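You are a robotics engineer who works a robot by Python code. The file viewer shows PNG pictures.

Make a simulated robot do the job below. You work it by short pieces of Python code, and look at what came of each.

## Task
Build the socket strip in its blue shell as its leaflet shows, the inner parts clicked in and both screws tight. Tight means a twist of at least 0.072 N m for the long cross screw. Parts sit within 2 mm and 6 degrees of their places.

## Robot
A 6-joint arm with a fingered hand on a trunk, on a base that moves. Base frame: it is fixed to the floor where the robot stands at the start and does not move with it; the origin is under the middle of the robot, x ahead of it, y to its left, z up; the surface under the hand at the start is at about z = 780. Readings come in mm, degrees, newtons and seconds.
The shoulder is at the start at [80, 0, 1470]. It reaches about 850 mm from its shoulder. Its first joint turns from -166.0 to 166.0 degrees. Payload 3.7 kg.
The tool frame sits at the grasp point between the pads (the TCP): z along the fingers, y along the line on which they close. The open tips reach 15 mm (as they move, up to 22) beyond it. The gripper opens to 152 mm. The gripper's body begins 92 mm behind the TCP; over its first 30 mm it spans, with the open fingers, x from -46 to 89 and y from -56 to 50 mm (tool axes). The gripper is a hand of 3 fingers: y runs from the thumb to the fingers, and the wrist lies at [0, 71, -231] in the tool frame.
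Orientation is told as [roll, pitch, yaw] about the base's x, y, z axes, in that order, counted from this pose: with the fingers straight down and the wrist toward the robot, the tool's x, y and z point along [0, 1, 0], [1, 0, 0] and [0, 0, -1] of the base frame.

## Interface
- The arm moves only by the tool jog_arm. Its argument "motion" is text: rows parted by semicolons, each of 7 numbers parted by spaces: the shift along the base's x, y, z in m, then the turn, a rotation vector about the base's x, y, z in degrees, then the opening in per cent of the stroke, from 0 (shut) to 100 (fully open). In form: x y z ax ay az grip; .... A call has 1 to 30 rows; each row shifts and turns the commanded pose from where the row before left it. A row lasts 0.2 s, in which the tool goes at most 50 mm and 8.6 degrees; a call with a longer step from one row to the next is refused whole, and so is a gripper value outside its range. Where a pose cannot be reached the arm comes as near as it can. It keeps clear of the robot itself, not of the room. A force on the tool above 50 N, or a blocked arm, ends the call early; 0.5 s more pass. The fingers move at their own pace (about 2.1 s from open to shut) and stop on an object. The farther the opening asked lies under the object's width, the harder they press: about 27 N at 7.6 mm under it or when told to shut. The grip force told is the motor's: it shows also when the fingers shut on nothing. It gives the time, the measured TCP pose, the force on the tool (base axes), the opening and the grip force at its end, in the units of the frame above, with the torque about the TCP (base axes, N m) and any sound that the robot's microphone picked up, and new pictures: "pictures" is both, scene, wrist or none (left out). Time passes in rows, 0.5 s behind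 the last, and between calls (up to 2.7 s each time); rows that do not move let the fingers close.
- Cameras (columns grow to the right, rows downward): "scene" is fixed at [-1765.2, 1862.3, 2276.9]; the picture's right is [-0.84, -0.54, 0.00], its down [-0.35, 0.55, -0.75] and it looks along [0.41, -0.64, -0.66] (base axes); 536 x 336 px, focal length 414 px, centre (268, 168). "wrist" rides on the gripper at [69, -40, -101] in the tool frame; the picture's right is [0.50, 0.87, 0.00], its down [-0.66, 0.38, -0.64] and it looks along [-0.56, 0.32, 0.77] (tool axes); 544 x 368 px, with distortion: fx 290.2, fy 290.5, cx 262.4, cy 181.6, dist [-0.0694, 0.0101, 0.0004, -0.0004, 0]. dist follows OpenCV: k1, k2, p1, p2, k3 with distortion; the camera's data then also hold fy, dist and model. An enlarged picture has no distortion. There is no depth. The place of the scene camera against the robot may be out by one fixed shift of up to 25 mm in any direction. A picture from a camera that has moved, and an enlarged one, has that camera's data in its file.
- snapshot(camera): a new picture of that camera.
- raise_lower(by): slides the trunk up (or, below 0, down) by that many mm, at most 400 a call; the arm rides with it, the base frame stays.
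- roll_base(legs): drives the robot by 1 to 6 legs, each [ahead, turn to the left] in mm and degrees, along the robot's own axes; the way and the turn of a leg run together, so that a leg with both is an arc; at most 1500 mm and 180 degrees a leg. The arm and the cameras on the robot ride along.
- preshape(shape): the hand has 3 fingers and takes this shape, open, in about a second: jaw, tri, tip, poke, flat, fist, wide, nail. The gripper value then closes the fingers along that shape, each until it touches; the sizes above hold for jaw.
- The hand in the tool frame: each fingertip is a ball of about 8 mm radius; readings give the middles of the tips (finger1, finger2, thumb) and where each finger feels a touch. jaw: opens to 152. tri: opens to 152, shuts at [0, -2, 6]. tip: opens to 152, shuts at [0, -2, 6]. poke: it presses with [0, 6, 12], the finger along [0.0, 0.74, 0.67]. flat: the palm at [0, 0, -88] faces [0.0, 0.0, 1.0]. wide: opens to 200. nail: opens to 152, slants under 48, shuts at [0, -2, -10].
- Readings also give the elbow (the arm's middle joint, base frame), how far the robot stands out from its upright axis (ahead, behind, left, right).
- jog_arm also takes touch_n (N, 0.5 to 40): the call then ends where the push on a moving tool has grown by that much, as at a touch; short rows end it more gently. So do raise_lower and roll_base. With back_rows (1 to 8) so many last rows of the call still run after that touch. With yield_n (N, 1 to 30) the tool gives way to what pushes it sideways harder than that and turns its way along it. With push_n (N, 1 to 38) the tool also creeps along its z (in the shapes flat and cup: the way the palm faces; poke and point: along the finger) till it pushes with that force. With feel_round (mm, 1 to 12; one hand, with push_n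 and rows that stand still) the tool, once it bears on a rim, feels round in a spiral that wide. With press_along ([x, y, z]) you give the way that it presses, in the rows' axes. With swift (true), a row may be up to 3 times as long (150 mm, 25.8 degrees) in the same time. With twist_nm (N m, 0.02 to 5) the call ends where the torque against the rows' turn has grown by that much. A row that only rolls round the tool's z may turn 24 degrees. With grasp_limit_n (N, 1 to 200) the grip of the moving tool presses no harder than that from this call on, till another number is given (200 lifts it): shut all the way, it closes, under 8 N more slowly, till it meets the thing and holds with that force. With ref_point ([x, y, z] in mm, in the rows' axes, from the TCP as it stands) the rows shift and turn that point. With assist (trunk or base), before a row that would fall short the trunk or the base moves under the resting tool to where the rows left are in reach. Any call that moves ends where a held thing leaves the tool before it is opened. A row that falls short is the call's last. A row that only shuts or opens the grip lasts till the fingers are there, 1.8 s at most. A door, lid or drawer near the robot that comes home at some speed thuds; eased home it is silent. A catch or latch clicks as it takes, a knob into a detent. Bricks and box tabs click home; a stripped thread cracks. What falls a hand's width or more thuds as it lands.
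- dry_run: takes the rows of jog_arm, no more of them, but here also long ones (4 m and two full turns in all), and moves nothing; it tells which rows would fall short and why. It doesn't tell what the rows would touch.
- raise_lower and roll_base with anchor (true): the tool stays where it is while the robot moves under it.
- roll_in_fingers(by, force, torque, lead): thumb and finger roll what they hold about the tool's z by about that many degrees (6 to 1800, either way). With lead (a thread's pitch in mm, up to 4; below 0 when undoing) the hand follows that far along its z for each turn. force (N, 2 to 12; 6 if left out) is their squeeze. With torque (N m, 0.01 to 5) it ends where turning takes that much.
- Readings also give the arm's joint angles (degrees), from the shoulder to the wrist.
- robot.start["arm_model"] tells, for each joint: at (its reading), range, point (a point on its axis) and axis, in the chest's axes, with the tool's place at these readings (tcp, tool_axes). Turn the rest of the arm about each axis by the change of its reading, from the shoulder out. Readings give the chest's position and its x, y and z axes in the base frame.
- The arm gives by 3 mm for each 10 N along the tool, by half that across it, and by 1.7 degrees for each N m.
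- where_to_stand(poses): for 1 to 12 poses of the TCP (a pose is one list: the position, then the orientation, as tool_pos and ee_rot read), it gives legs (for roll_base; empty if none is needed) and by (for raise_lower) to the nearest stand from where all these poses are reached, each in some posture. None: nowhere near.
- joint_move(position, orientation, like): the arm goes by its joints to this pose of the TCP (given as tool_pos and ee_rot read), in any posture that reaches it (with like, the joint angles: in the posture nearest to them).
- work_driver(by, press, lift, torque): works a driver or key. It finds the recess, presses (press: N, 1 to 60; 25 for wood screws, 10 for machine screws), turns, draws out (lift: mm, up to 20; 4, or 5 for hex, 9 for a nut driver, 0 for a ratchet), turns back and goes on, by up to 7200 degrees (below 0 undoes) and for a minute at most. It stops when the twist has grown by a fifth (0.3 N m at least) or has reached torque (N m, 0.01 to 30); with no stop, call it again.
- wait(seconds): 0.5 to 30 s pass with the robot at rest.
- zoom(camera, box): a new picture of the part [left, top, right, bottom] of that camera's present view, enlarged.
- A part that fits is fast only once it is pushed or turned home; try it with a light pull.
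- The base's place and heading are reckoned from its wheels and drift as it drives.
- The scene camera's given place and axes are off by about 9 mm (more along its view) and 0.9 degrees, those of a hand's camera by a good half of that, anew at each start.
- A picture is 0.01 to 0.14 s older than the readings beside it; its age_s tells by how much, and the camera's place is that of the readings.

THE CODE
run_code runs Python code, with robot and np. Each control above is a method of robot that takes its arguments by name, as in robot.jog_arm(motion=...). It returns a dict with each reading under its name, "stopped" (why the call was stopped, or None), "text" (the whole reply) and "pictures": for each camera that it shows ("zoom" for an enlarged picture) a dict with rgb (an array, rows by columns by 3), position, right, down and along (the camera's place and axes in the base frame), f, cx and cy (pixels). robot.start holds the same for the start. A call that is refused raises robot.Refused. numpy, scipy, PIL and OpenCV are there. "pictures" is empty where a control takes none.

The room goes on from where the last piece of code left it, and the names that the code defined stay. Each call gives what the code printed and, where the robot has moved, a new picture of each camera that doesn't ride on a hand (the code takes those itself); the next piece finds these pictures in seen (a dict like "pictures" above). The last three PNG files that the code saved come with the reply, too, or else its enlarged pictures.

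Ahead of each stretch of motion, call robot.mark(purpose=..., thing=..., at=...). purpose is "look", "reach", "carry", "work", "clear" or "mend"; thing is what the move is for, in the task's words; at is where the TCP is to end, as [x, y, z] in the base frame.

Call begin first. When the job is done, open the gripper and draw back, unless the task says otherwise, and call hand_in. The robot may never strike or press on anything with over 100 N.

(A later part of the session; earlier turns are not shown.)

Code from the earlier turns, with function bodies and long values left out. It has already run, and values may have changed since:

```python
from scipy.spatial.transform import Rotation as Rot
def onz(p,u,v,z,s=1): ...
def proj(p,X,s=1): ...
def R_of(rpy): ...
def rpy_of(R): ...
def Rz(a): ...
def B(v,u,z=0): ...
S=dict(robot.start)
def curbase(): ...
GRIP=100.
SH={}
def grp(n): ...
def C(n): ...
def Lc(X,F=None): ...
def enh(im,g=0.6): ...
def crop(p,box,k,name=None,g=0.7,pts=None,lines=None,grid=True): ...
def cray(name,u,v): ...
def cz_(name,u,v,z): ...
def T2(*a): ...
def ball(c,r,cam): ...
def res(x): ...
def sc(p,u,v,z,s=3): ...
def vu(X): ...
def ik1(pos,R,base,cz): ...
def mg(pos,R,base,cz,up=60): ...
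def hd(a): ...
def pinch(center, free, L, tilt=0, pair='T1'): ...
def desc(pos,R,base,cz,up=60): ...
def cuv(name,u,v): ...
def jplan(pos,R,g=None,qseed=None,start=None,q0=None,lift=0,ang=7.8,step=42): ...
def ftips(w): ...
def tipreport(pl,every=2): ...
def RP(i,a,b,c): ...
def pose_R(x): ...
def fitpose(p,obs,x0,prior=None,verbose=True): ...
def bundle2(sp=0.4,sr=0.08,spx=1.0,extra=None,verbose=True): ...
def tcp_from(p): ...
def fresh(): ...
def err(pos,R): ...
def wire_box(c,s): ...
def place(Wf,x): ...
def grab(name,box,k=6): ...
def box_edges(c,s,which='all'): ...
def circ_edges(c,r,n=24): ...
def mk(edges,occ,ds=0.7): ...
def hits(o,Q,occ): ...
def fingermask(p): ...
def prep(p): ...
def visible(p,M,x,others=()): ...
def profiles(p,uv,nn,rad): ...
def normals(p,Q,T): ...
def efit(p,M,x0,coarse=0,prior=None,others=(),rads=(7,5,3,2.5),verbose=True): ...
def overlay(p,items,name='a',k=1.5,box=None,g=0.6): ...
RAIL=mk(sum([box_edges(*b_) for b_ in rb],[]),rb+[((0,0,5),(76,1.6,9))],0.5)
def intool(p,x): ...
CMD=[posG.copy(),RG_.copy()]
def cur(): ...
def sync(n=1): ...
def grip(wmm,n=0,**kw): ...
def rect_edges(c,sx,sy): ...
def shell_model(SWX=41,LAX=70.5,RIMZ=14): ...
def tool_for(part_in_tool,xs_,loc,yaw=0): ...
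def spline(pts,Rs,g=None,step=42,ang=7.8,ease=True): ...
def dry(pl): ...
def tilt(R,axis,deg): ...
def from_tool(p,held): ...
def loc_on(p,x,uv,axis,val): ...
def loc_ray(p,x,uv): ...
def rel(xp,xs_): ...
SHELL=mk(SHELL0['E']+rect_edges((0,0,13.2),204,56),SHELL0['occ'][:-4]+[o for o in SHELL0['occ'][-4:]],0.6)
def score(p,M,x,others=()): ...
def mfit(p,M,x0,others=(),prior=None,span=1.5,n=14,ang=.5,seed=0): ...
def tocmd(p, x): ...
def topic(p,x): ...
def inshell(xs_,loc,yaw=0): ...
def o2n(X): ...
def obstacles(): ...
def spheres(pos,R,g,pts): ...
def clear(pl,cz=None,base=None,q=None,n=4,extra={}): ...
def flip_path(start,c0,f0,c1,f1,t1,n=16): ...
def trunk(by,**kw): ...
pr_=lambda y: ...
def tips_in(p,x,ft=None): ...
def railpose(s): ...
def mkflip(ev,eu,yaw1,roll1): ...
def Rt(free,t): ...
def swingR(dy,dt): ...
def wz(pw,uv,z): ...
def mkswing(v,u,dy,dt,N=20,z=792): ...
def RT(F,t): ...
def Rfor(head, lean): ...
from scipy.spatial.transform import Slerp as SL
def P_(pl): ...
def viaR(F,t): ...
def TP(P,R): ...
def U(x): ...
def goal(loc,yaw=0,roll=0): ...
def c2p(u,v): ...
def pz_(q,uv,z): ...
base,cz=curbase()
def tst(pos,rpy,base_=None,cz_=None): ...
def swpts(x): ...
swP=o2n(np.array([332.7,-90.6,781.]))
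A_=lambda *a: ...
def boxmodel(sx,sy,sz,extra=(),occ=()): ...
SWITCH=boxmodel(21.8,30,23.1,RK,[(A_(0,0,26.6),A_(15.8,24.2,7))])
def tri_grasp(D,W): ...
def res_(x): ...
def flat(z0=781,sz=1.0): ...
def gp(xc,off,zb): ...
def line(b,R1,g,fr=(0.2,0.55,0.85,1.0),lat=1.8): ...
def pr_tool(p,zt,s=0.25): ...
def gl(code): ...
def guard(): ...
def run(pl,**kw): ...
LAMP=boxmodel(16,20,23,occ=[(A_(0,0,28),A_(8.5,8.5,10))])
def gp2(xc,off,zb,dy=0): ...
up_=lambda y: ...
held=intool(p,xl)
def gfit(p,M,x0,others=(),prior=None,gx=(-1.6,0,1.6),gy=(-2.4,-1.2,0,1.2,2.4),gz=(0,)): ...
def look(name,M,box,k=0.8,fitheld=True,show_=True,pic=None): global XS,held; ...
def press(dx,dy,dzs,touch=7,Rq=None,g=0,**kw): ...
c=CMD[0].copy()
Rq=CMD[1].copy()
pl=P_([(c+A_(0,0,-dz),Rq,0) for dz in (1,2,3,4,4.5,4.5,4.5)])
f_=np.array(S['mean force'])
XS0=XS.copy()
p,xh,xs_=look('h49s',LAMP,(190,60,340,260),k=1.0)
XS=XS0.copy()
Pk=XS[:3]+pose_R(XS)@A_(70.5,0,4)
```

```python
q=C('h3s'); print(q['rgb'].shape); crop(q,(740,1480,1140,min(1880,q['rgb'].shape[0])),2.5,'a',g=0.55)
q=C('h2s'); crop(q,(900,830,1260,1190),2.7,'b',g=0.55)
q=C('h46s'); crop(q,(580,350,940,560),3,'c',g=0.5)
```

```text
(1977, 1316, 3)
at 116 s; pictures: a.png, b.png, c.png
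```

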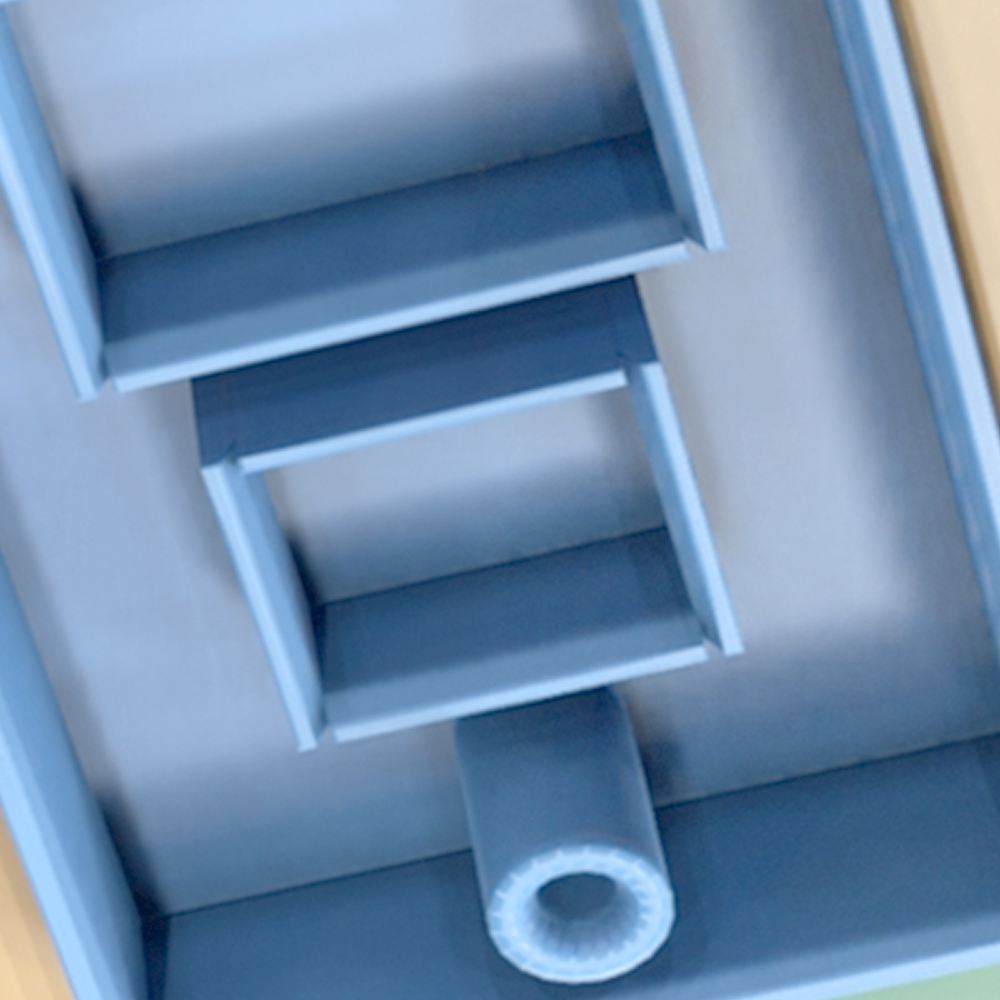

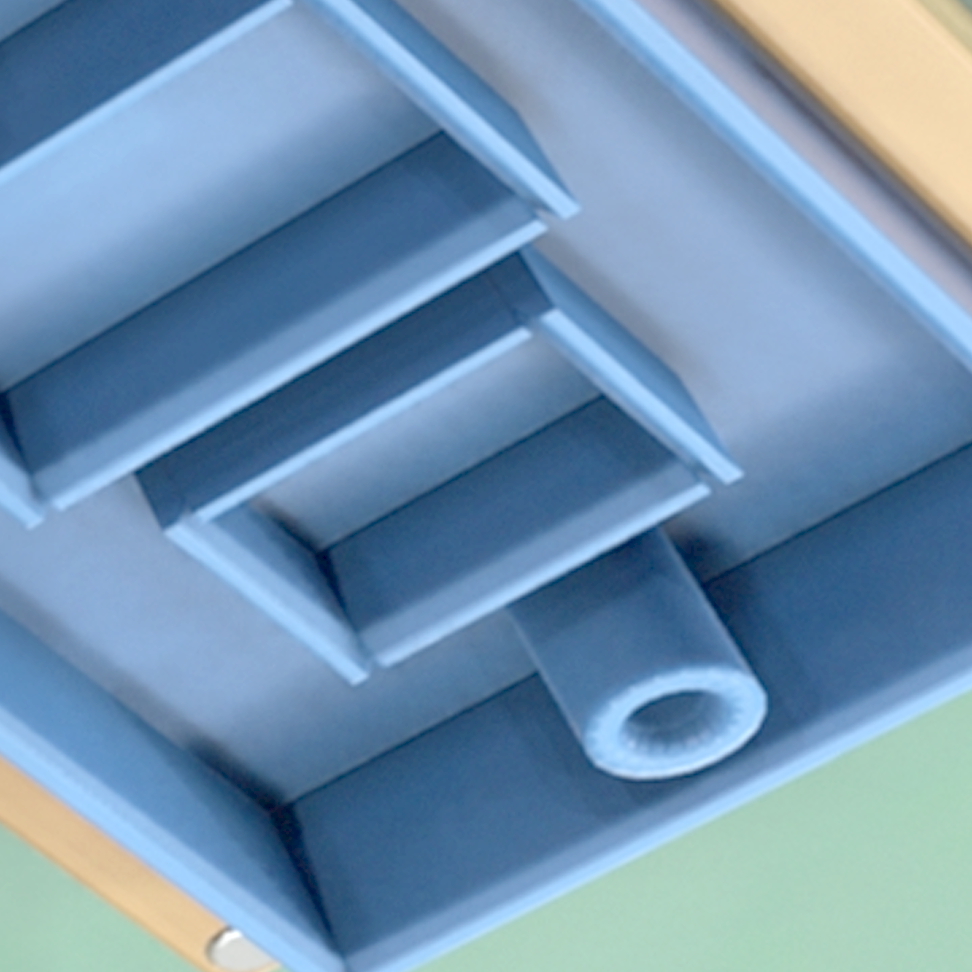

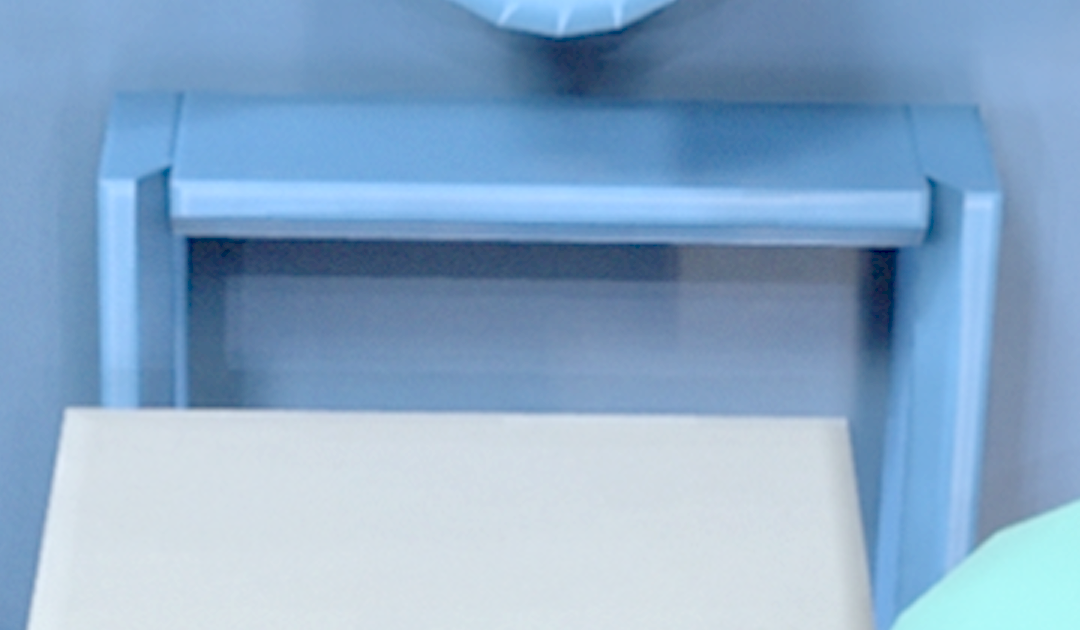

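```python
pl=P_([(CMD[0].copy(),CMD[1].copy(),0)]*3)
r=run(pl,push_n=9,feel_round=1.5,press_along=[0,0,-1])
print(r['text'])
```

```text
{'stopped': 'stopped in row 3: it sank and bears again, or is held from two sides; the commanded pose is now the measured one', 'time_s': 123.3, 'tool_pos': [236.3, 232.7, 816.0], 'ee_rot': [4.1, 3.6, -6.7], 'force': [-1.6, 0.1, 2.4], 'ft_torque': [0.01, 0.01, 0.03], 'grip_width': 16.9, 'grip_force': 7.8, 'joint angles': [-85.3, 4.7, 0.0, 83.7, 42.9, -98.1, 73.2]}
   mean force: [-0.46, -0.66, 5.42]
   fingertips: [[16.7, 10.0, 5.1], [-4.2, 2.4, 4.9], [-0.2, -17.1, 5.4]]
   touch: [[13.7, 5.1, 5.5], [0.3, -1.1, 5.7], [3.1, -12.6, 6.0]]
   joints allow a turn about the tool's z of: [90.0, -40.0]
   the tool went since the first touch: [0.0, -0.9, -3.7]
   heard: snap
   stopped in row 3: it sank and bears again, or is held from two sides; the commanded pose is now the measured one
  reading-cmd vuz [ 0.5 -1.  -1.8]
time_s: 123.3
tool_pos: [236.3, 232.7, 816.0]
ee_rot: [4.1, 3.6, -6.7]
force: [-1.6, 0.1, 2.4]
mean force: [-0.46, -0.66, 5.42]
ft_torque: [0.01, 0.01, 0.03]
grip_width: 16.9
grip_force: 7.8
shape: jaw
fingertips: [[16.7, 10.0, 5.1], [-4.2, 2.4, 4.9], [-0.2, -17.1, 5.4]]
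touch: [[13.7, 5.1, 5.5], [0.3, -1.1, 5.7], [3.1, -12.6, 6.0]]
joint angles: [-85.3, 4.7, 0.0, 83.7, 42.9, -98.1, 73.2]
elbow: [209.0, -33.3, 1082.3]
joints allow a turn about the tool's z of: [90.0, -40.0]
the tool went since the first touch: [0.0, -0.9, -3.7]
trunk travel left (down, up): [-781.0, 59.0]
robot x, y, heading: [110.6, -59.6, -19.9]
stands out: [268.0, 268.0, 396.0, 304.0]
chest position: [108.2, -61.2, 1420.9]
chest axes: [[0.9401, -0.3409, 0.0], [0.3409, 0.9401, -0.0002], [0.0001, 0.0001, 1.0]]
heard: snap
stopped in row 3: it sank and bears again, or is held from two sides; the commanded pose is now the measured one
at 123 s; pictures: scene
```

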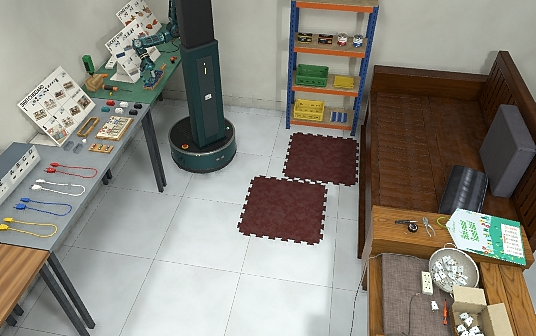

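```python
p,xh,xs_=look('h50s',LAMP,(170,40,360,300),fitheld=False)
```

```text
h50s (1590, 1175, 3) 15 tiles axes spread 0.0
scores [4.25, 3.9, 3.64, 2.92, 2.4, 2.3, 2.18, 2.09]
fit [258.63, 176.21, 794.88, 113.39, -0.03, -0.23] n 843 / 898 rms 0.63 sd [0.02, 0.03, 0.06, 0.01, 0.12, 0.05]
part in shell: xyz [70.41, 0.03, 1.48] rot xyz [0.02, -0.36, -0.1]
XS [259.82, 176.75, 794.2, 113.35, -0.13, -0.19]
at 123 s; pictures: a.png
```

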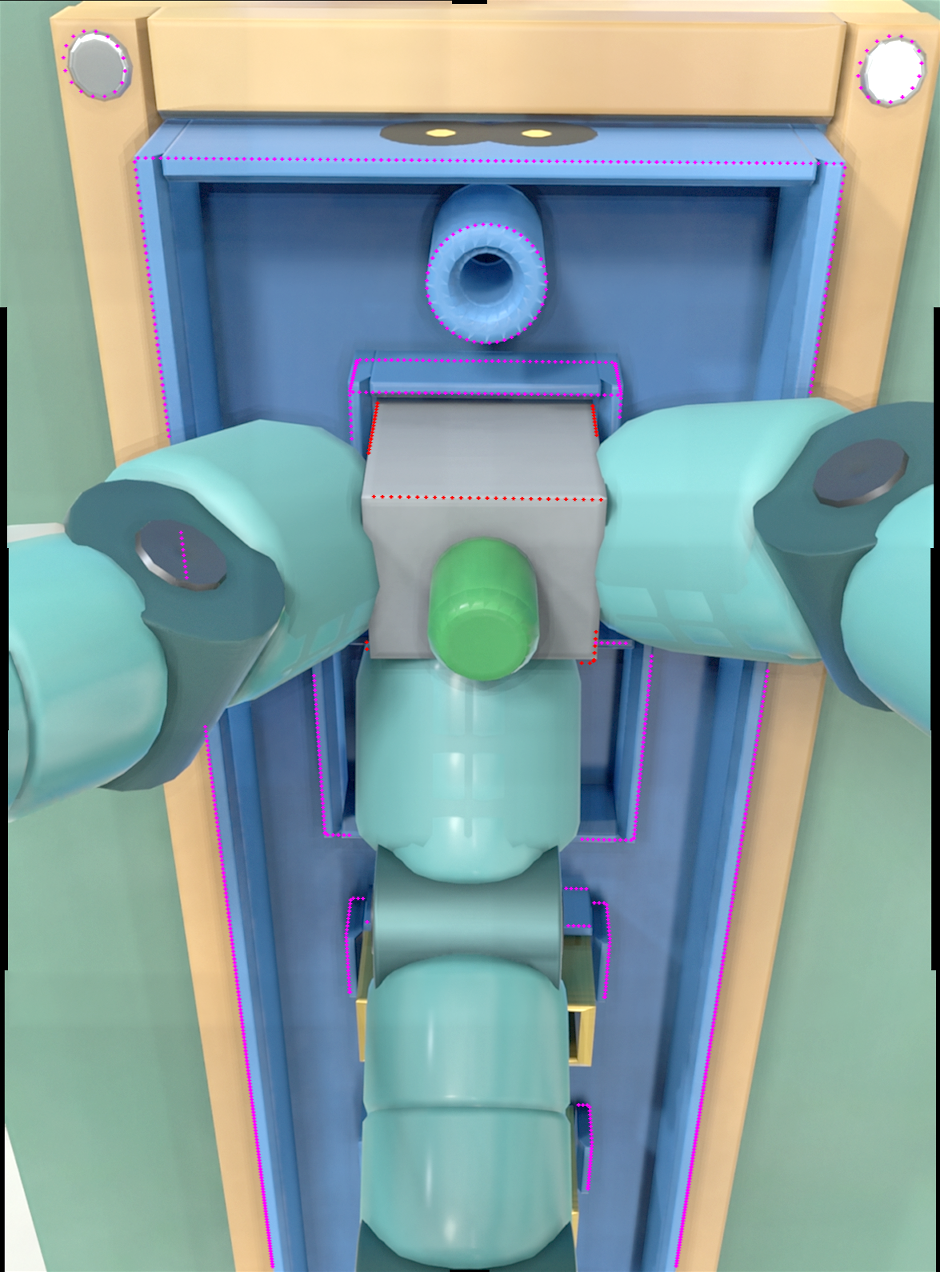

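```python
XS[4:]=0; XS[2]=794.3
PLACED=[(RAIL,(-32,-9.5,0.3),0),(RAIL,(-32,9.5,0.3),0),(LAMP,(70.5,0,0),0)]
print(tst(B(290,-272,796),(0,0,-169)))
sh1=B(290,-272,782)
def key_ok(bs,c,poses):
    out=[]
    for nm,P,y in poses:
        q_,e_=ik1(np.array(P,float),R_of(A_(0,0,y)),bs,c)[:2]
        out.append('%s q2 %d q4 %d q6 %d q7 %d e%.0f'%(nm,q_[1],q_[3],q_[5],q_[6],e_))
    return ' | '.join(out)
pS=XS[:3]+hd(XS[3])*(41-7.8)+A_(0,0,25); sw=swP-hd(61.3)*7.8+A_(0,0,26)
for back in (0,40,80,120):
  for c in (1450,1478):
    bs=(base[0]-back*np.cos(np.radians(base[2])),base[1]-back*np.sin(np.radians(base[2])),base[2])
    print(back,c,key_ok(bs,c,[('sw',sw,-58.7),('swH',sw+A_(0,0,38),-58.7),('pl',pS,-6.7),('plH',pS+A_(0,0,35),-6.7),('s1',sh1+A_(0,0,16),11),('s1b',sh1+A_(0,0,16),-169)]))
```

```text
([9, -26, 108, 31, -53, 127], 0.0)
0 1450 sw q2 -16 q4 97 q6 -112 q7 42 e0 | swH q2 -19 q4 107 q6 -114 q7 47 e11 | pl q2 4 q4 79 q6 -96 q7 72 e0 | plH q2 3 q4 88 q6 -102 q7 77 e0 | s1 q2 -5 q4 85 q6 -114 q7 -22 e9 | s1b q2 -24 q4 100 q6 -48 q7 123 e0
0 1478 sw q2 -14 q4 89 q6 -106 q7 39 e0 | swH q2 -16 q4 100 q6 -113 q7 43 e0 | pl q2 5 q4 71 q6 -91 q7 68 e0 | plH q2 4 q4 81 q6 -97 q7 73 e0 | s1 q2 -2 q4 76 q6 -111 q7 -20 e0 | s1b q2 -22 q4 93 q6 -43 q7 118 e0
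40 1450 sw q2 -9 q4 92 q6 -113 q7 42 e0 | swH q2 -13 q4 102 q6 -114 q7 48 e15 | pl q2 5 q4 78 q6 -100 q7 66 e0 | plH q2 4 q4 87 q6 -107 q7 71 e0 | s1 q2 1 q4 77 q6 -114 q7 -23 e6 | s1b q2 -18 q4 97 q6 -49 q7 127 e0
40 1478 sw q2 -8 q4 84 q6 -107 q7 39 e0 | swH q2 -10 q4 94 q6 -114 q7 43 e0 | pl q2 6 q4 70 q6 -95 q7 62 e0 | plH q2 5 q4 80 q6 -102 q7 67 e0 | s1 q2 4 q4 68 q6 -110 q7 -21 e0 | s1b q2 -16 q4 89 q6 -44 q7 122 e0
80 1450 sw q2 -2 q4 85 q6 -113 q7 42 e0 | swH q2 -6 q4 96 q6 -114 q7 48 e17 | pl q2 7 q4 76 q6 -104 q7 60 e0 | plH q2 6 q4 85 q6 -110 q7 65 e0 | s1 q2 9 q4 68 q6 -114 q7 -24 e0 | s1b q2 -12 q4 92 q6 -50 q7 129 e0
80 1478 sw q2 -1 q4 77 q6 -107 q7 39 e0 | swH q2 -3 q4 88 q6 -114 q7 43 e0 | pl q2 8 q4 67 q6 -98 q7 56 e0 | plH q2 6 q4 77 q6 -105 q7 61 e0 | s1 q2 11 q4 58 q6 -107 q7 -21 e0 | s1b q2 -10 q4 84 q6 -44 q7 125 e0
120 1450 sw q2 3 q4 77 q6 -112 q7 42 e0 | swH q2 0 q4 88 q6 -114 q7 47 e16 | pl q2 9 q4 72 q6 -106 q7 54 e0 | plH q2 8 q4 81 q6 -113 q7 59 e0 | s1 q2 17 q4 56 q6 -110 q7 -23 e0 | s1b q2 -5 q4 86 q6 -50 q7 131 e0
120 1478 sw q2 5 q4 68 q6 -105 q7 39 e0 | swH q2 3 q4 80 q6 -114 q7 43 e0 | pl q2 11 q4 63 q6 -100 q7 50 e0 | plH q2 9 q4 74 q6 -108 q7 55 e0 | s1 q2 21 q4 43 q6 -101 q7 -21 e0 | s1b q2 -3 q4 77 q6 -44 q7 126 e0
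at 123 s; pictures: none, as the robot has not moved
```

```python
robot.mark(purpose='clear',thing='lamp',at=[float(v) for v in (CMD[0]+A_(0,0,57)).round()])
r=run(P_([(CMD[0].copy(),CMD[1].copy(),30/1.52)]))
trunk(57)
print(CMD[0],S['tool_pos'],S['chest position'])
p=grab('h51s',(170,20,360,260))
x_s=gfit(p,SHELL,topic(p,XS),others=[(LAMP,np.array(inshell(topic(p,XS),(70.5,0,0),0)))],prior=lambda y: np.array([y[4]/0.15,y[5]/0.3]))
xl=gfit(p,LAMP,np.array(inshell(x_s,(70.5,0,0),0)),gx=(-1,0,1),gy=(0,),prior=lambda y: np.array([y[4]/.5,y[5]/.5]))
rel(xl,x_s); overlay(p,[(LAMP,xl),(SHELL,x_s)],'a',0.8)
```

```text
{'stopped': None, 'time_s': 124.8, 'tool_pos': [236.3, 232.9, 816.1], 'ee_rot': [4.2, 3.6, -6.7], 'force': [-0.1, 0.1, 0.9], 'ft_torque': [-0.03, 0.01, -0.01], 'grip_width': 30.2, 'grip_force': 0.1, 'joint angles': [-85.3, 4.7, 0.0, 83.7, 42.8, -98.0, 73.2]}
   mean force: [0.05, -0.72, 1.73]
   fingertips: [[19.7, 12.2, 4.3], [-19.0, 9.9, 5.2], [0.2, -21.0, 5.3]]
   touch: [[23.1, 18.8, 11.0], -, -]
   joints allow a turn about the tool's z of: [90.0, -40.0]
  reading-cmd vuz [ 1.4  0.3 -0.6]
{'stopped': None, 'time_s': 126.1, 'tool_pos': [236.0, 233.8, 871.2], 'ee_rot': [4.2, 3.6, -6.7], 'force': [-0.4, -0.3, -0.5], 'ft_torque': [-0.03, -0.01, 0.01], 'grip_width': 28.2, 'grip_force': 0.1, 'joint angles': [-85.3, 4.8, 0.0, 83.3, 42.8, -97.8, 73.0]}
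   fingertips: [[21.2, 11.9, 7.0], [-19.8, 11.0, 5.8], [-0.2, -23.4, 5.8]]
  chest dz 56.6 reading-cmd [ 1.5  1.2 -2.5]
[235.1 232.1 873.7] [236.0, 233.8, 871.2] [108.0, -60.3, 1477.5]
h51s (1472, 1187, 3) 15 tiles axes spread 0.0
scores [3.93, 3.92, 3.78, 2.77, 2.47, 2.45, 2.38, 2.22]
fit [259.39, 178.21, 794.3, 113.35, 0.01, -0.14] n 1239 / 1275 rms 0.81 sd [0.03, 0.04, 0.07, 0.01, 0.12, 0.08]
scores [5.42, 5.38, 3.53]
fit [231.45, 243.13, 796.55, 113.86, 0.17, -0.44] n 184 / 186 rms 0.44 sd [0.09, 0.12, 0.4, 0.27, 0.24, 0.19]
part in shell: xyz [70.68, -0.08, 2.08] rot xyz [0.16, -0.3, 0.5]
at 126 s; pictures: scene, a.png
```

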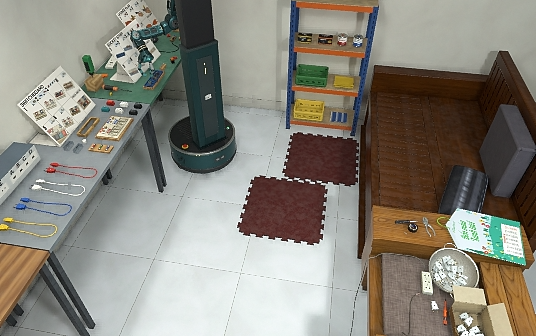

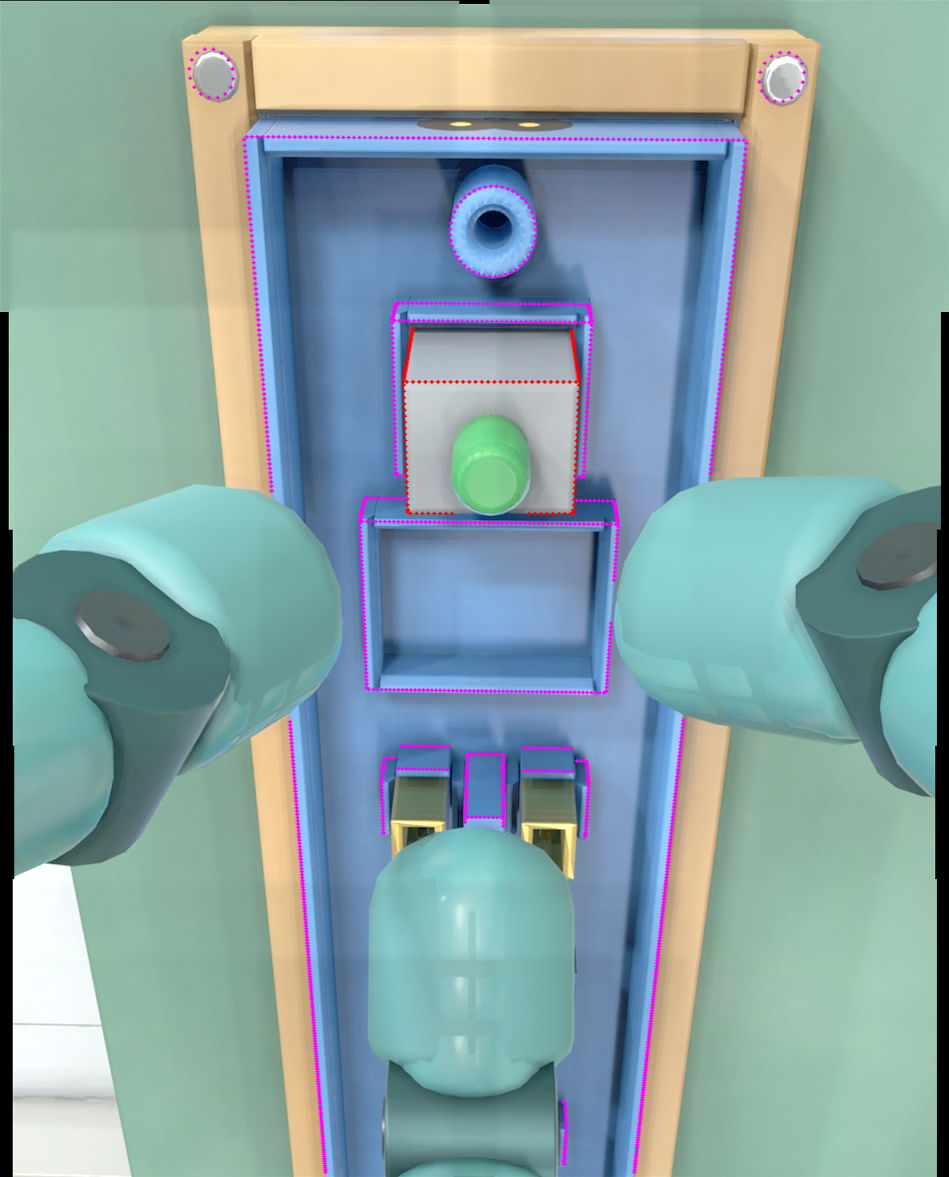

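```python
XS=tocmd(p,x_s); XS[4:]=0
xs51=x_s.copy(); xs50=xs_.copy()
crop(C('h50s'),(420,420,800,860),2.4,'a',g=0.6); crop(C('h51s'),(470,360,760,680),3.2,'b',g=0.6)
```

```text
at 126 s; pictures: a.png, b.png
```

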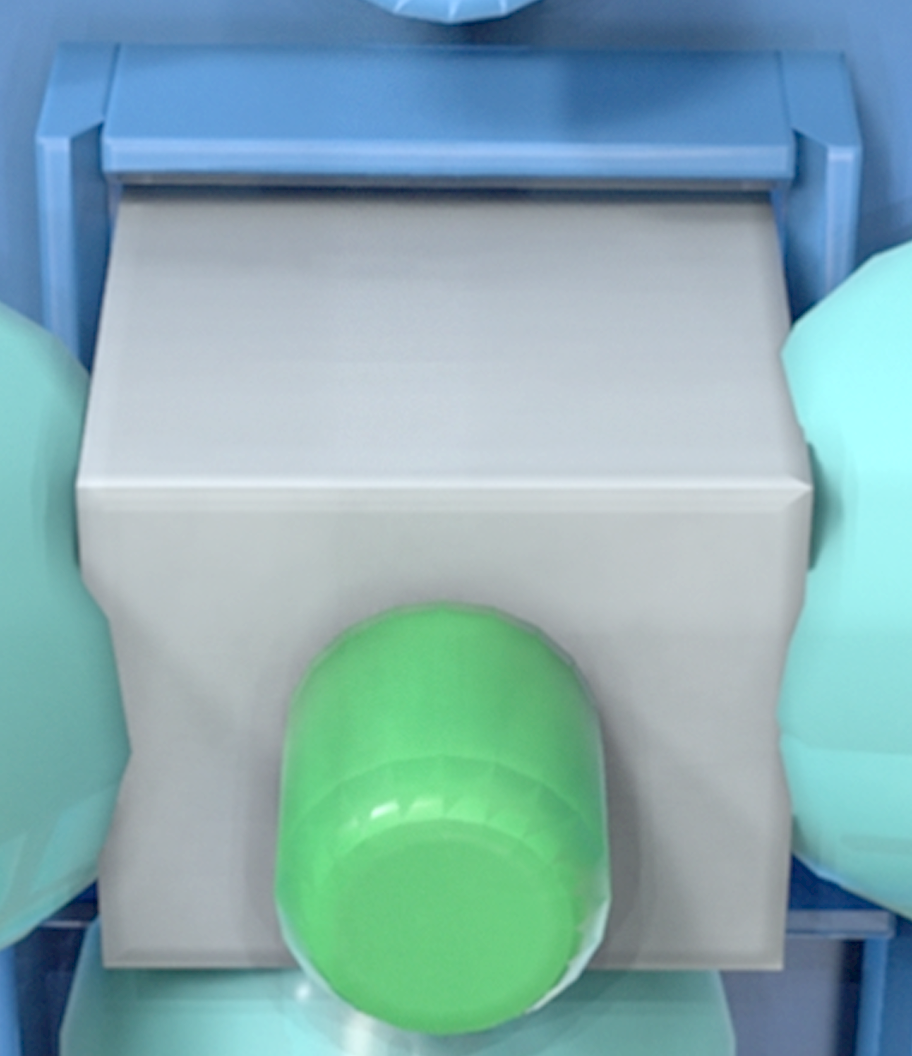

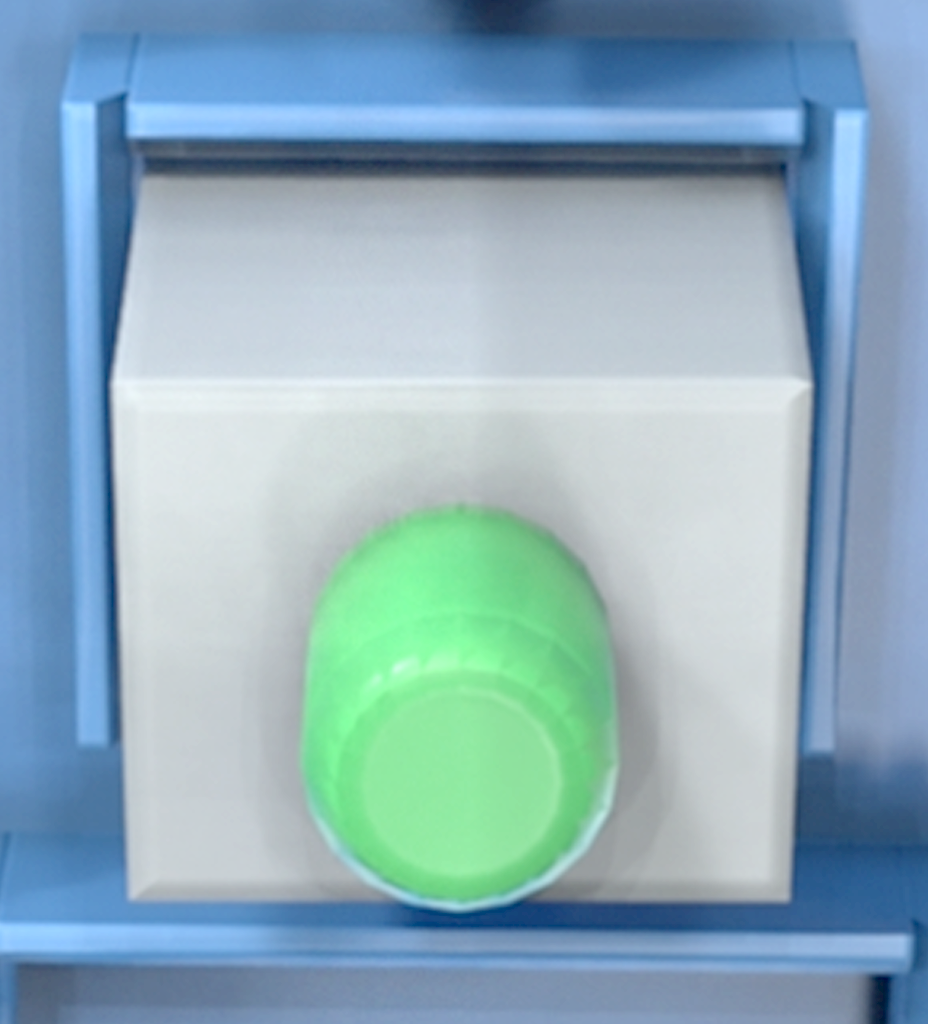

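```python
def rayloc(q,x_s,uv):
    d=np.array(q['right'])*(uv[0]-q['cx'])/q['f']+np.array(q['down'])*(uv[1]-q['cy'])/q['f']+np.array(q['along']); Rm=pose_R(x_s)
    return Rm.T@(q['position']-x_s[:3]),Rm.T@d/np.linalg.norm(d)
def tri2(rs):
    M_=sum(np.eye(3)-np.outer(d,d) for o,d in rs); v=sum((np.eye(3)-np.outer(d,d))@o for o,d in rs); return np.linalg.solve(M_,v)
qa,qb=C('h50s'),C('h51s')
pts={'nl':((76,485),(110,381)),'nr':((812,485),(813,381)),'fl':((103,968),(128,901)),'fr':((782,970),(791,903)),'pt_l':((36,136),(61,102)),'pt_r':((861,146),(868,109)),'pb_l':((58,42),(80,33)),'pb_r':((846,53),(856,41))}
for k,(a,b) in pts.items():
    ra=rayloc(qa,xs50,cuv('a',*a)); rb=rayloc(qb,xs51,cuv('b',*b))
    print(k,tri2([ra,rb]).round(2))
```

```text
nl [78.  10.  24.1]
nr [ 78.  -10.2  23.7]
fl [61.9  9.8 23.7]
fr [ 61.8 -10.3  23.2]
pt_l [81.  12.5  6.8]
pt_r [ 81.1 -12.5   7. ]
pb_l [81.1 12.4 -0.8]
pb_r [ 81.1 -12.6  -0.6]
at 126 s; pictures: none, as the robot has not moved
```

```python
q3,q2_=C('h3s'),C('h2s')
def rw(q,uv):
    d=np.array(q['right'])*(uv[0]-q['cx'])/q['f']+np.array(q['down'])*(uv[1]-q['cy'])/q['f']+np.array(q['along']); return np.array(q['position']),d/np.linalg.norm(d)
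pts={'in_l':((325,603),(328,553)),'in_r':((665,527),(602,395)),'top_l':((300,750),(352,683)),'top_r':((743,653),(745,475)),'out_l':((192,378),(135,470)),'out_r':((633,275),(520,248)),'ntop_l':((201,468),(165,530)),'sw_in_l':((103,258),(5,390)),'sw_in_r':((650,130),(445,130)),'shellcorner':((170,915),(287,807))}
T={}
for k,(a,b) in pts.items():
    T[k]=tri2([rw(q3,(740+a[0]/2.5,1480+a[1]/2.5)),rw(q2_,(900+b[0]/2.7,830+b[1]/2.7))]); print(k,T[k].round(2))
# single view check: inner wall height from h3s
for q,o,kk,i in ((q3,(740,1480),2.5,0),(q2_,(900,830),2.7,1)):
    zt=(T['top_l'][2]+T['top_r'][2])/2
    f_=lambda k,z: onz(q,o[0]+pts[k][i][0]/kk,o[1]+pts[k][i][1]/kk,z)
    tl,tr=f_('top_l',zt),f_('top_r',zt); ey=(tl-tr)/np.linalg.norm(tl-tr); ex=np.cross(ey,[0,0,1]); ex*=np.sign(ex[1])
    for dz in (6,6.5,7,7.5,8): print(i,dz,[round(float((f_(k,zt-dz)-tl)@ex),2) for k in ('in_l','in_r','out_l','out_r')], round(float((f_('ntop_l',zt)-tl)@ex),2))
```

```text
in_l [241.  248.4 796.1]
in_r [224.4 238.9 798.1]
top_l [242.7 252.6 802.6]
top_r [219.7 243.6 802.4]
out_l [251.2 229.2 800.9]
out_r [228.6 221.2 799.8]
ntop_l [250.4 234.1 802. ]
sw_in_l [255.7 227.6 793.8]
sw_in_r [229.5 213.3 797.3]
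shellcorner [246.9 271.6 796.7]
0 6 [-3.88, -3.89, -21.35, -21.43] -20.7
0 6.5 [-3.39, -3.4, -20.9, -20.98] -20.7
0 7 [-2.89, -2.9, -20.45, -20.54] -20.7
0 7.5 [-2.4, -2.41, -20.01, -20.09] -20.7
0 8 [-1.91, -1.92, -19.56, -19.65] -20.7
1 6 [-3.88, -4.56, -19.18, -19.46] -20.67
1 6.5 [-3.22, -3.91, -18.56, -18.84] -20.67
1 7 [-2.57, -3.26, -17.95, -18.23] -20.67
1 7.5 [-1.91, -2.6, -17.33, -17.61] -20.67
1 8 [-1.26, -1.95, -16.71, -16.99] -20.67
at 126 s; pictures: none, as the robot has not moved
```

```python
PLACED[2]=(LAMP,(70.2,0,1.7),0)
base,cz=curbase()
RSW=R_of(A_(0,0,-58.7)); hv=swP-hd(61.3)*7.8+A_(0,0,26+32)
pos,Ra=CMD[0].copy(),CMD[1].copy()
def lean(R_,deg,az):  # lean hand so that the fingers point outward along az
    return Rot.from_rotvec(hd(az-90)*np.radians(deg)).as_matrix()@R_
print(lean(R_of(A_(0,0,0)),10,0)[:,2])
for v1,ln in ((330,0),(330,8),(350,8),(310,8)):
    Rs=[Ra,lean(R_of(A_(0,0,-25)),ln,50),lean(R_of(A_(0,0,-45)),ln,20),RSW]
    pl=spline([pos,B(v1+10,10,868),B(v1-10,-130,858),hv],Rs,62/1.52)
    print(v1,ln,len(pl)); clear(pl); dry(pl)
```

```text
[ 0.2  0.  -1. ]
330 0 11
rows 10 ikerr 0.0 margin 2.0 q [  -0.  -16.   99.   26. -113.   42.] {'leaf1': (72.0, 'f1', 6), 'leaf2': (284.8, 'f1k', 9), 'wall': (327.1, 'wrist', 3), 'table': (65.0, 'thk', 10)}
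every row is in reach
330 8 11
rows 10 ikerr 0.0 margin 2.0 q [  -0.  -16.   99.   26. -113.   42.] {'leaf1': (74.0, 'f1', 6), 'leaf2': (285.6, 'f1k', 9), 'wall': (340.9, 'wrist', 0), 'table': (65.0, 'thk', 10)}
every row is in reach
350 8 12
rows 11 ikerr 0.0 margin 2.0 q [  -0.  -16.   99.   26. -113.   42.] {'leaf1': (56.7, 'f1', 6), 'leaf2': (278.7, 'f1k', 9), 'wall': (333.2, 'wrist', 3), 'table': (65.0, 'thk', 11)}
every row is in reach
310 8 11
rows 10 ikerr 0.0 margin 2.0 q [  -0.  -16.   99.   26. -113.   42.] {'leaf1': (91.5, 'f1', 6), 'leaf2': (285.8, 'f1k', 10), 'wall': (340.9, 'wrist', 0), 'table': (65.0, 'thk', 10)}
every row is in reach
at 126 s; pictures: scene
```

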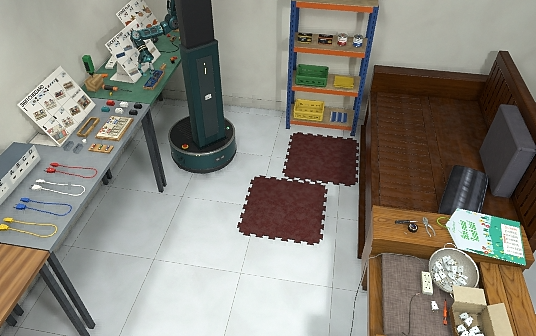

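```python
Rs=[Ra,R_of(A_(0,0,-25)),R_of(A_(0,0,-45)),RSW]
pl=spline([pos,B(330,10,868),B(312,-130,858),hv],Rs,64/1.52); dry(pl)
robot.mark(purpose='reach',thing='switch',at=[float(v) for v in hv.round()])
r=run(pl)
p=grab('h52s',(170,30,360,240))
x0=np.r_[swP[:2],783,61.3,0,0]
xw=gfit(p,SWITCH,x0,gx=(-4,-2,0,2,4),gy=(-3,-1.5,0,1.5,3),prior=up_)
overlay(p,[(SWITCH,xw)],'a',0.8)
```

```text
every row is in reach
{'stopped': None, 'time_s': 128.5, 'tool_pos': [327.9, -91.9, 837.8], 'ee_rot': [0.3, 0.1, -58.5], 'force': [1.6, -0.7, 0.4], 'ft_torque': [-0.04, -0.01, -0.02], 'grip_width': 61.7, 'grip_force': 0.0, 'joint angles': [-0.1, -16.4, 0.0, 98.3, 26.1, -112.8, 42.1]}
   fingertips: [[35.0, 20.8, 6.9], [-34.7, 19.2, 5.6], [0.9, -39.6, 7.0]]
   joints allow a turn about the tool's z of: [30.0, 0.0]
  reading-cmd vuz [-0.4  1.4 -1.2]
h52s (1287, 1181, 3) 12 tiles axes spread 0.0
scores [3.8, 3.32, 2.18, 1.92, 1.88, 1.78, 1.61, 1.56]
fit [334.06, -84.32, 782.39, 62.18, -0.1, 0.05] n 400 / 408 rms 0.63 sd [0.05, 0.07, 0.15, 0.13, 0.1, 0.09]
at 129 s; pictures: scene, a.png
```

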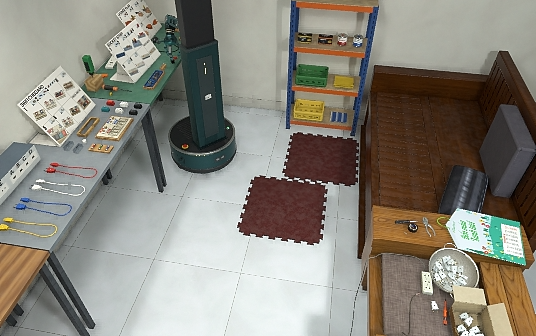

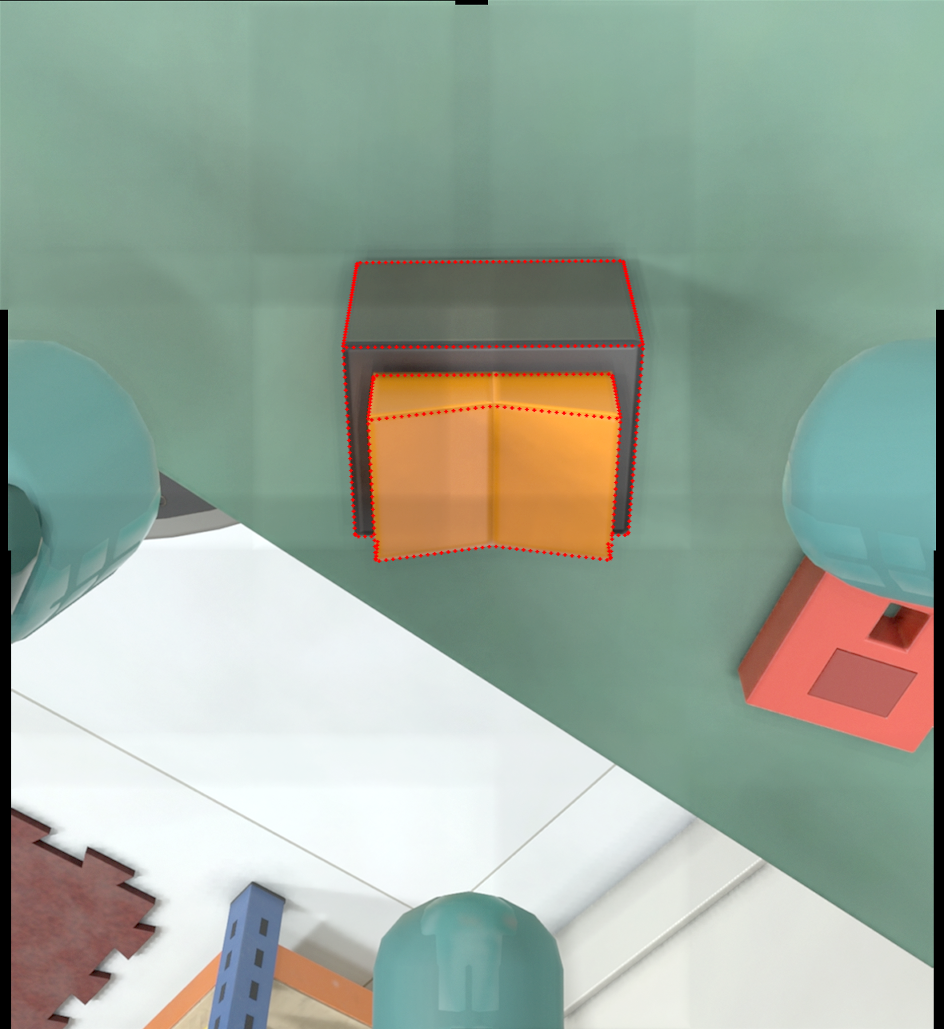

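```python
xc=tocmd(p,xw); b,Rq=gp2(xc,-7.3,18.3); print(b,rpy_of(Rq))
pl=line(b,Rq,53/1.52); dry(pl)
robot.mark(purpose='reach',thing='switch',at=[float(v) for v in b.round()])
r=run(pl)
p=grab('h53s',(170,60,350,270))
xw=gfit(p,SWITCH,topic(p,xc),prior=up_)
overlay(p,[(SWITCH,xw)],'a',0.7)
print(tips_in(p,xw,S['fingertips'])); xc=tocmd(p,xw); print(pose_R(xc).T@(gp2(xc,-7.3,18.3)[0]-CMD[0]))
```

```text
[331.3 -92.7 806. ] [  0.   0. -58.]
every row is in reach
{'stopped': None, 'time_s': 129.8, 'tool_pos': [333.3, -90.9, 805.6], 'ee_rot': [0.0, -0.1, -57.9], 'force': [0.4, -0.6, -0.4], 'ft_torque': [-0.01, -0.02, 0.02], 'grip_width': 52.0, 'grip_force': 0.0, 'joint angles': [-1.2, -13.7, 0.0, 88.6, 25.0, -106.3, 39.4]}
   fingertips: [[30.2, 17.5, 6.0], [-30.1, 17.5, 6.0], [-0.1, -34.9, 6.5]]
   joints allow a turn about the tool's z of: [50.0, -180.0]
  reading-cmd vuz [ 2.6  0.9 -0.4]
h53s (1277, 1104, 3) 12 tiles axes spread 0.0
scores [4.63, 3.53, 1.91, 1.63, 1.44, 1.38, 1.32, 1.17]
fit [334.03, -84.92, 783.33, 62.23, -0.01, 0.1] n 406 / 408 rms 0.64 sd [0.05, 0.06, 0.1, 0.12, 0.09, 0.08]
[[ 10.4 -32.6  17.4]
 [-41.8  -2.4  17.3]
 [ 10.4  28.   16.9]]
[-0.3  2.3  0.9]
at 130 s; pictures: scene, a.png
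```

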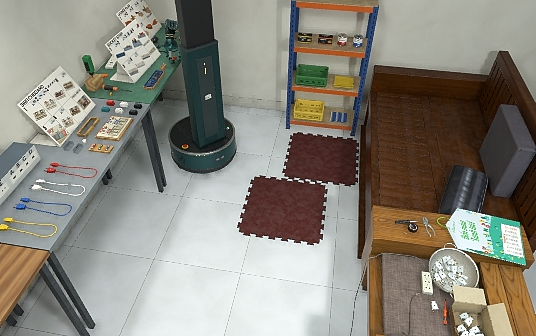

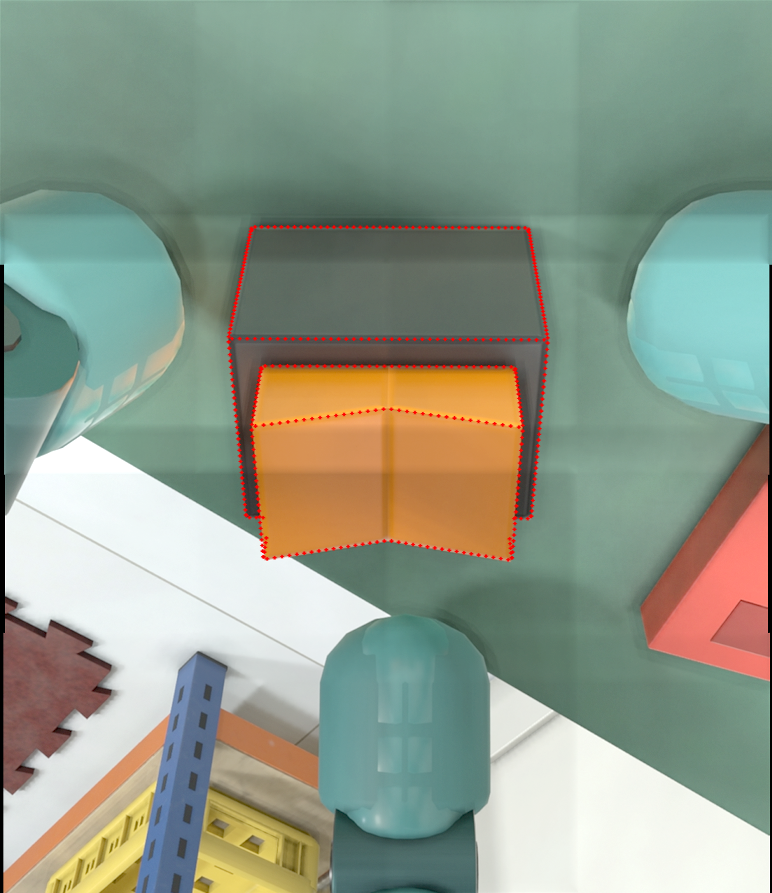

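```python
b=CMD[0]+pose_R(xc)@A_(-0.2,2.0,1.3); Rq=CMD[1].copy()
pl=P_([(b,Rq,GRIP),(b,Rq,46/1.52),(b,Rq,0)]+[(b,Rq,0)]*5)
r=run(pl,grasp_limit_n=8)
p=grab('h54s',(180,70,340,260))
xw=gfit(p,SWITCH,topic(p,xc),gx=(-2,0,2),gy=(-1,0,1),gz=(0,1.5))
overlay(p,[(SWITCH,xw)],'a',0.8)
print(tips_in(p,xw,S['fingertips'])); held=intool(p,xw)
```

```text
{'stopped': None, 'time_s': 132.5, 'tool_pos': [331.6, -90.4, 805.4], 'ee_rot': [0.1, -0.1, -57.9], 'force': [0.0, -0.1, 0.6], 'ft_torque': [0.01, 0.0, 0.02], 'grip_width': 25.5, 'grip_force': 5.2, 'joint angles': [-1.1, -14.1, 0.0, 89.1, 24.9, -106.4, 39.4]}
   mean force: [0.12, -0.02, -0.01]
   fingertips: [[20.8, 12.8, 6.4], [-6.2, 3.9, 4.4], [-0.4, -24.9, 5.7]]
   touch: [[17.8, 5.9, 5.9], [-1.3, -0.1, 6.7], [2.9, -20.3, 5.6]]
   joints allow a turn about the tool's z of: [40.0, -180.0]
  reading-cmd vuz [ 2.6  0.6 -1.9]
h54s (1152, 976, 3) 8 tiles axes spread 0.0
scores [3.69, 3.3, 2.51, 2.24, 1.83, 1.71, 1.69, 1.65]
fit [333.76, -82.12, 783.26, 62.02, 0.29, 1.8] n 356 / 365 rms 0.69 sd [0.05, 0.07, 0.11, 0.13, 0.11, 0.11]
[[  2.  -22.5  17.6]
 [-17.   -1.3  18.8]
 [  2.4  20.8  18. ]]
at 133 s; pictures: scene, a.png
```

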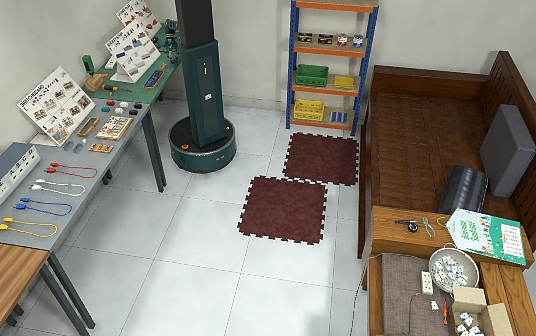

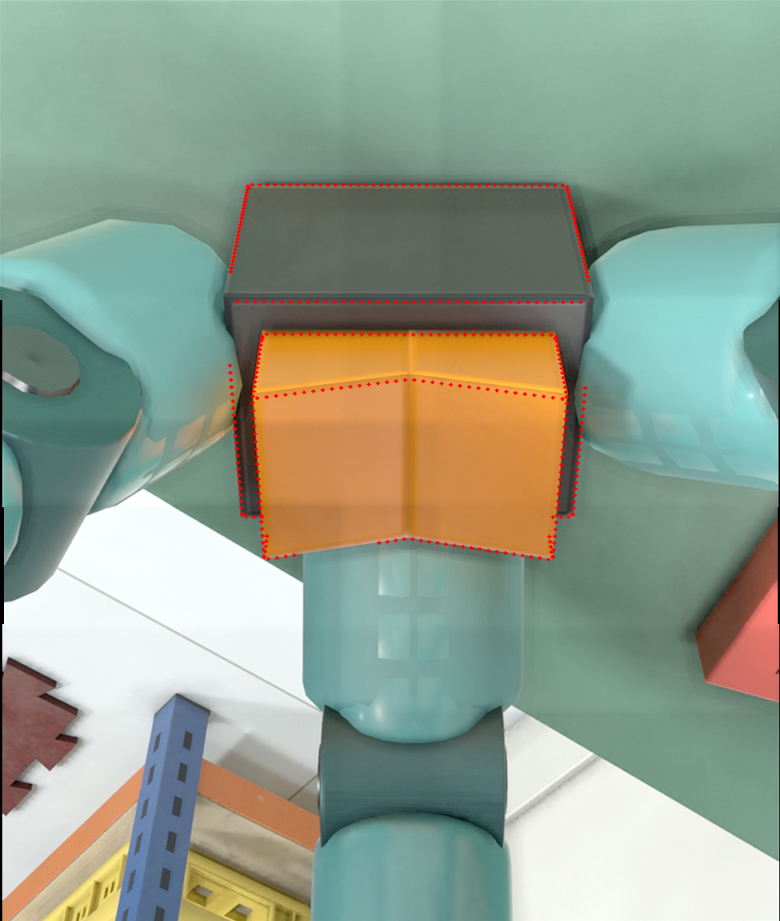

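```python
obs=[(A_(10.9,15,0),(247,184)),(A_(10.9,-15,0),(567,185)),(A_(10.9,15,23.1),(224,295)),(A_(10.9,-15,23.1),(593,296)),(A_(7.9,12.1,33.1),(252,391)),(A_(7.9,-12.1,33.1),(568,393)),(A_(7.9,0,30.2),(409,373)),(A_(-7.9,12.1,33.1),(262,557)),(A_(-7.9,-12.1,33.1),(555,557))]
xw=U(fitpose(p,[(a,np.array(b_)/0.8) for a,b_ in obs],xw)); xw=U(efit(p,SWITCH,xw,rads=(3,2.5)))
print(tips_in(p,xw,S['fingertips'])); held=intool(p,xw)
pos,Ra=CMD[0].copy(),CMD[1].copy()
b,Rq=goal((41,0,30))
sl=SL([0,1],Rot.from_matrix([Ra,Rq]))
Rs=[Ra,Ra,lean(sl(0.3).as_matrix(),7,20),lean(sl(0.65).as_matrix(),5,50),Rq]
pl=spline([pos,pos+A_(2,1,24),B(310,-150,860),B(335,-10,866),b],Rs,0,step=36)
print([vu(np.array(a)+Q@held[0]).round().tolist() for a,Q,_ in pl]); clear(pl); dry(pl)
print(vu(o2n(A_(320.4,32.9,817))),vu(o2n(A_(334.5,-.7,817))))
```

```text
pose [333.84, -81.93, 783.86, 61.98, 0.32, 3.01] rms 0.91 max 2.2
fit [333.72, -82.08, 783.53, 61.96, 0.36, 2.83] n 360 / 366 rms 0.72 sd [0.05, 0.06, 0.12, 0.13, 0.11, 0.1]
[[  1.7 -22.5  17.4]
 [-17.4  -1.3  18.3]
 [  2.   20.8  17.8]]
[[276.0, -203.0, 784.0], [277.0, -203.0, 800.0], [288.0, -192.0, 822.0], [305.0, -166.0, 833.0], [319.0, -136.0, 838.0], [328.0, -103.0, 840.0], [334.0, -70.0, 842.0], [337.0, -37.0, 843.0], [338.0, -3.0, 843.0], [335.0, 30.0, 842.0], [326.0, 61.0, 836.0], [314.0, 91.0, 830.0], [307.0, 106.0, 826.0]]
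rows 12 ikerr 0.0 margin 2.1 q [-83.   2.  82.  39. -97.  69.] {'leaf1': (96.5, 'f1', 8), 'leaf2': (292.6, 'f1m', 0), 'wall': (341.5, 'wrist', 10), 'table': (33.3, 'f1k', 0)}
every row is in reach
[309.5 -86.8 817. ] [ 310.3 -123.2  817. ]
at 133 s; pictures: scene
```

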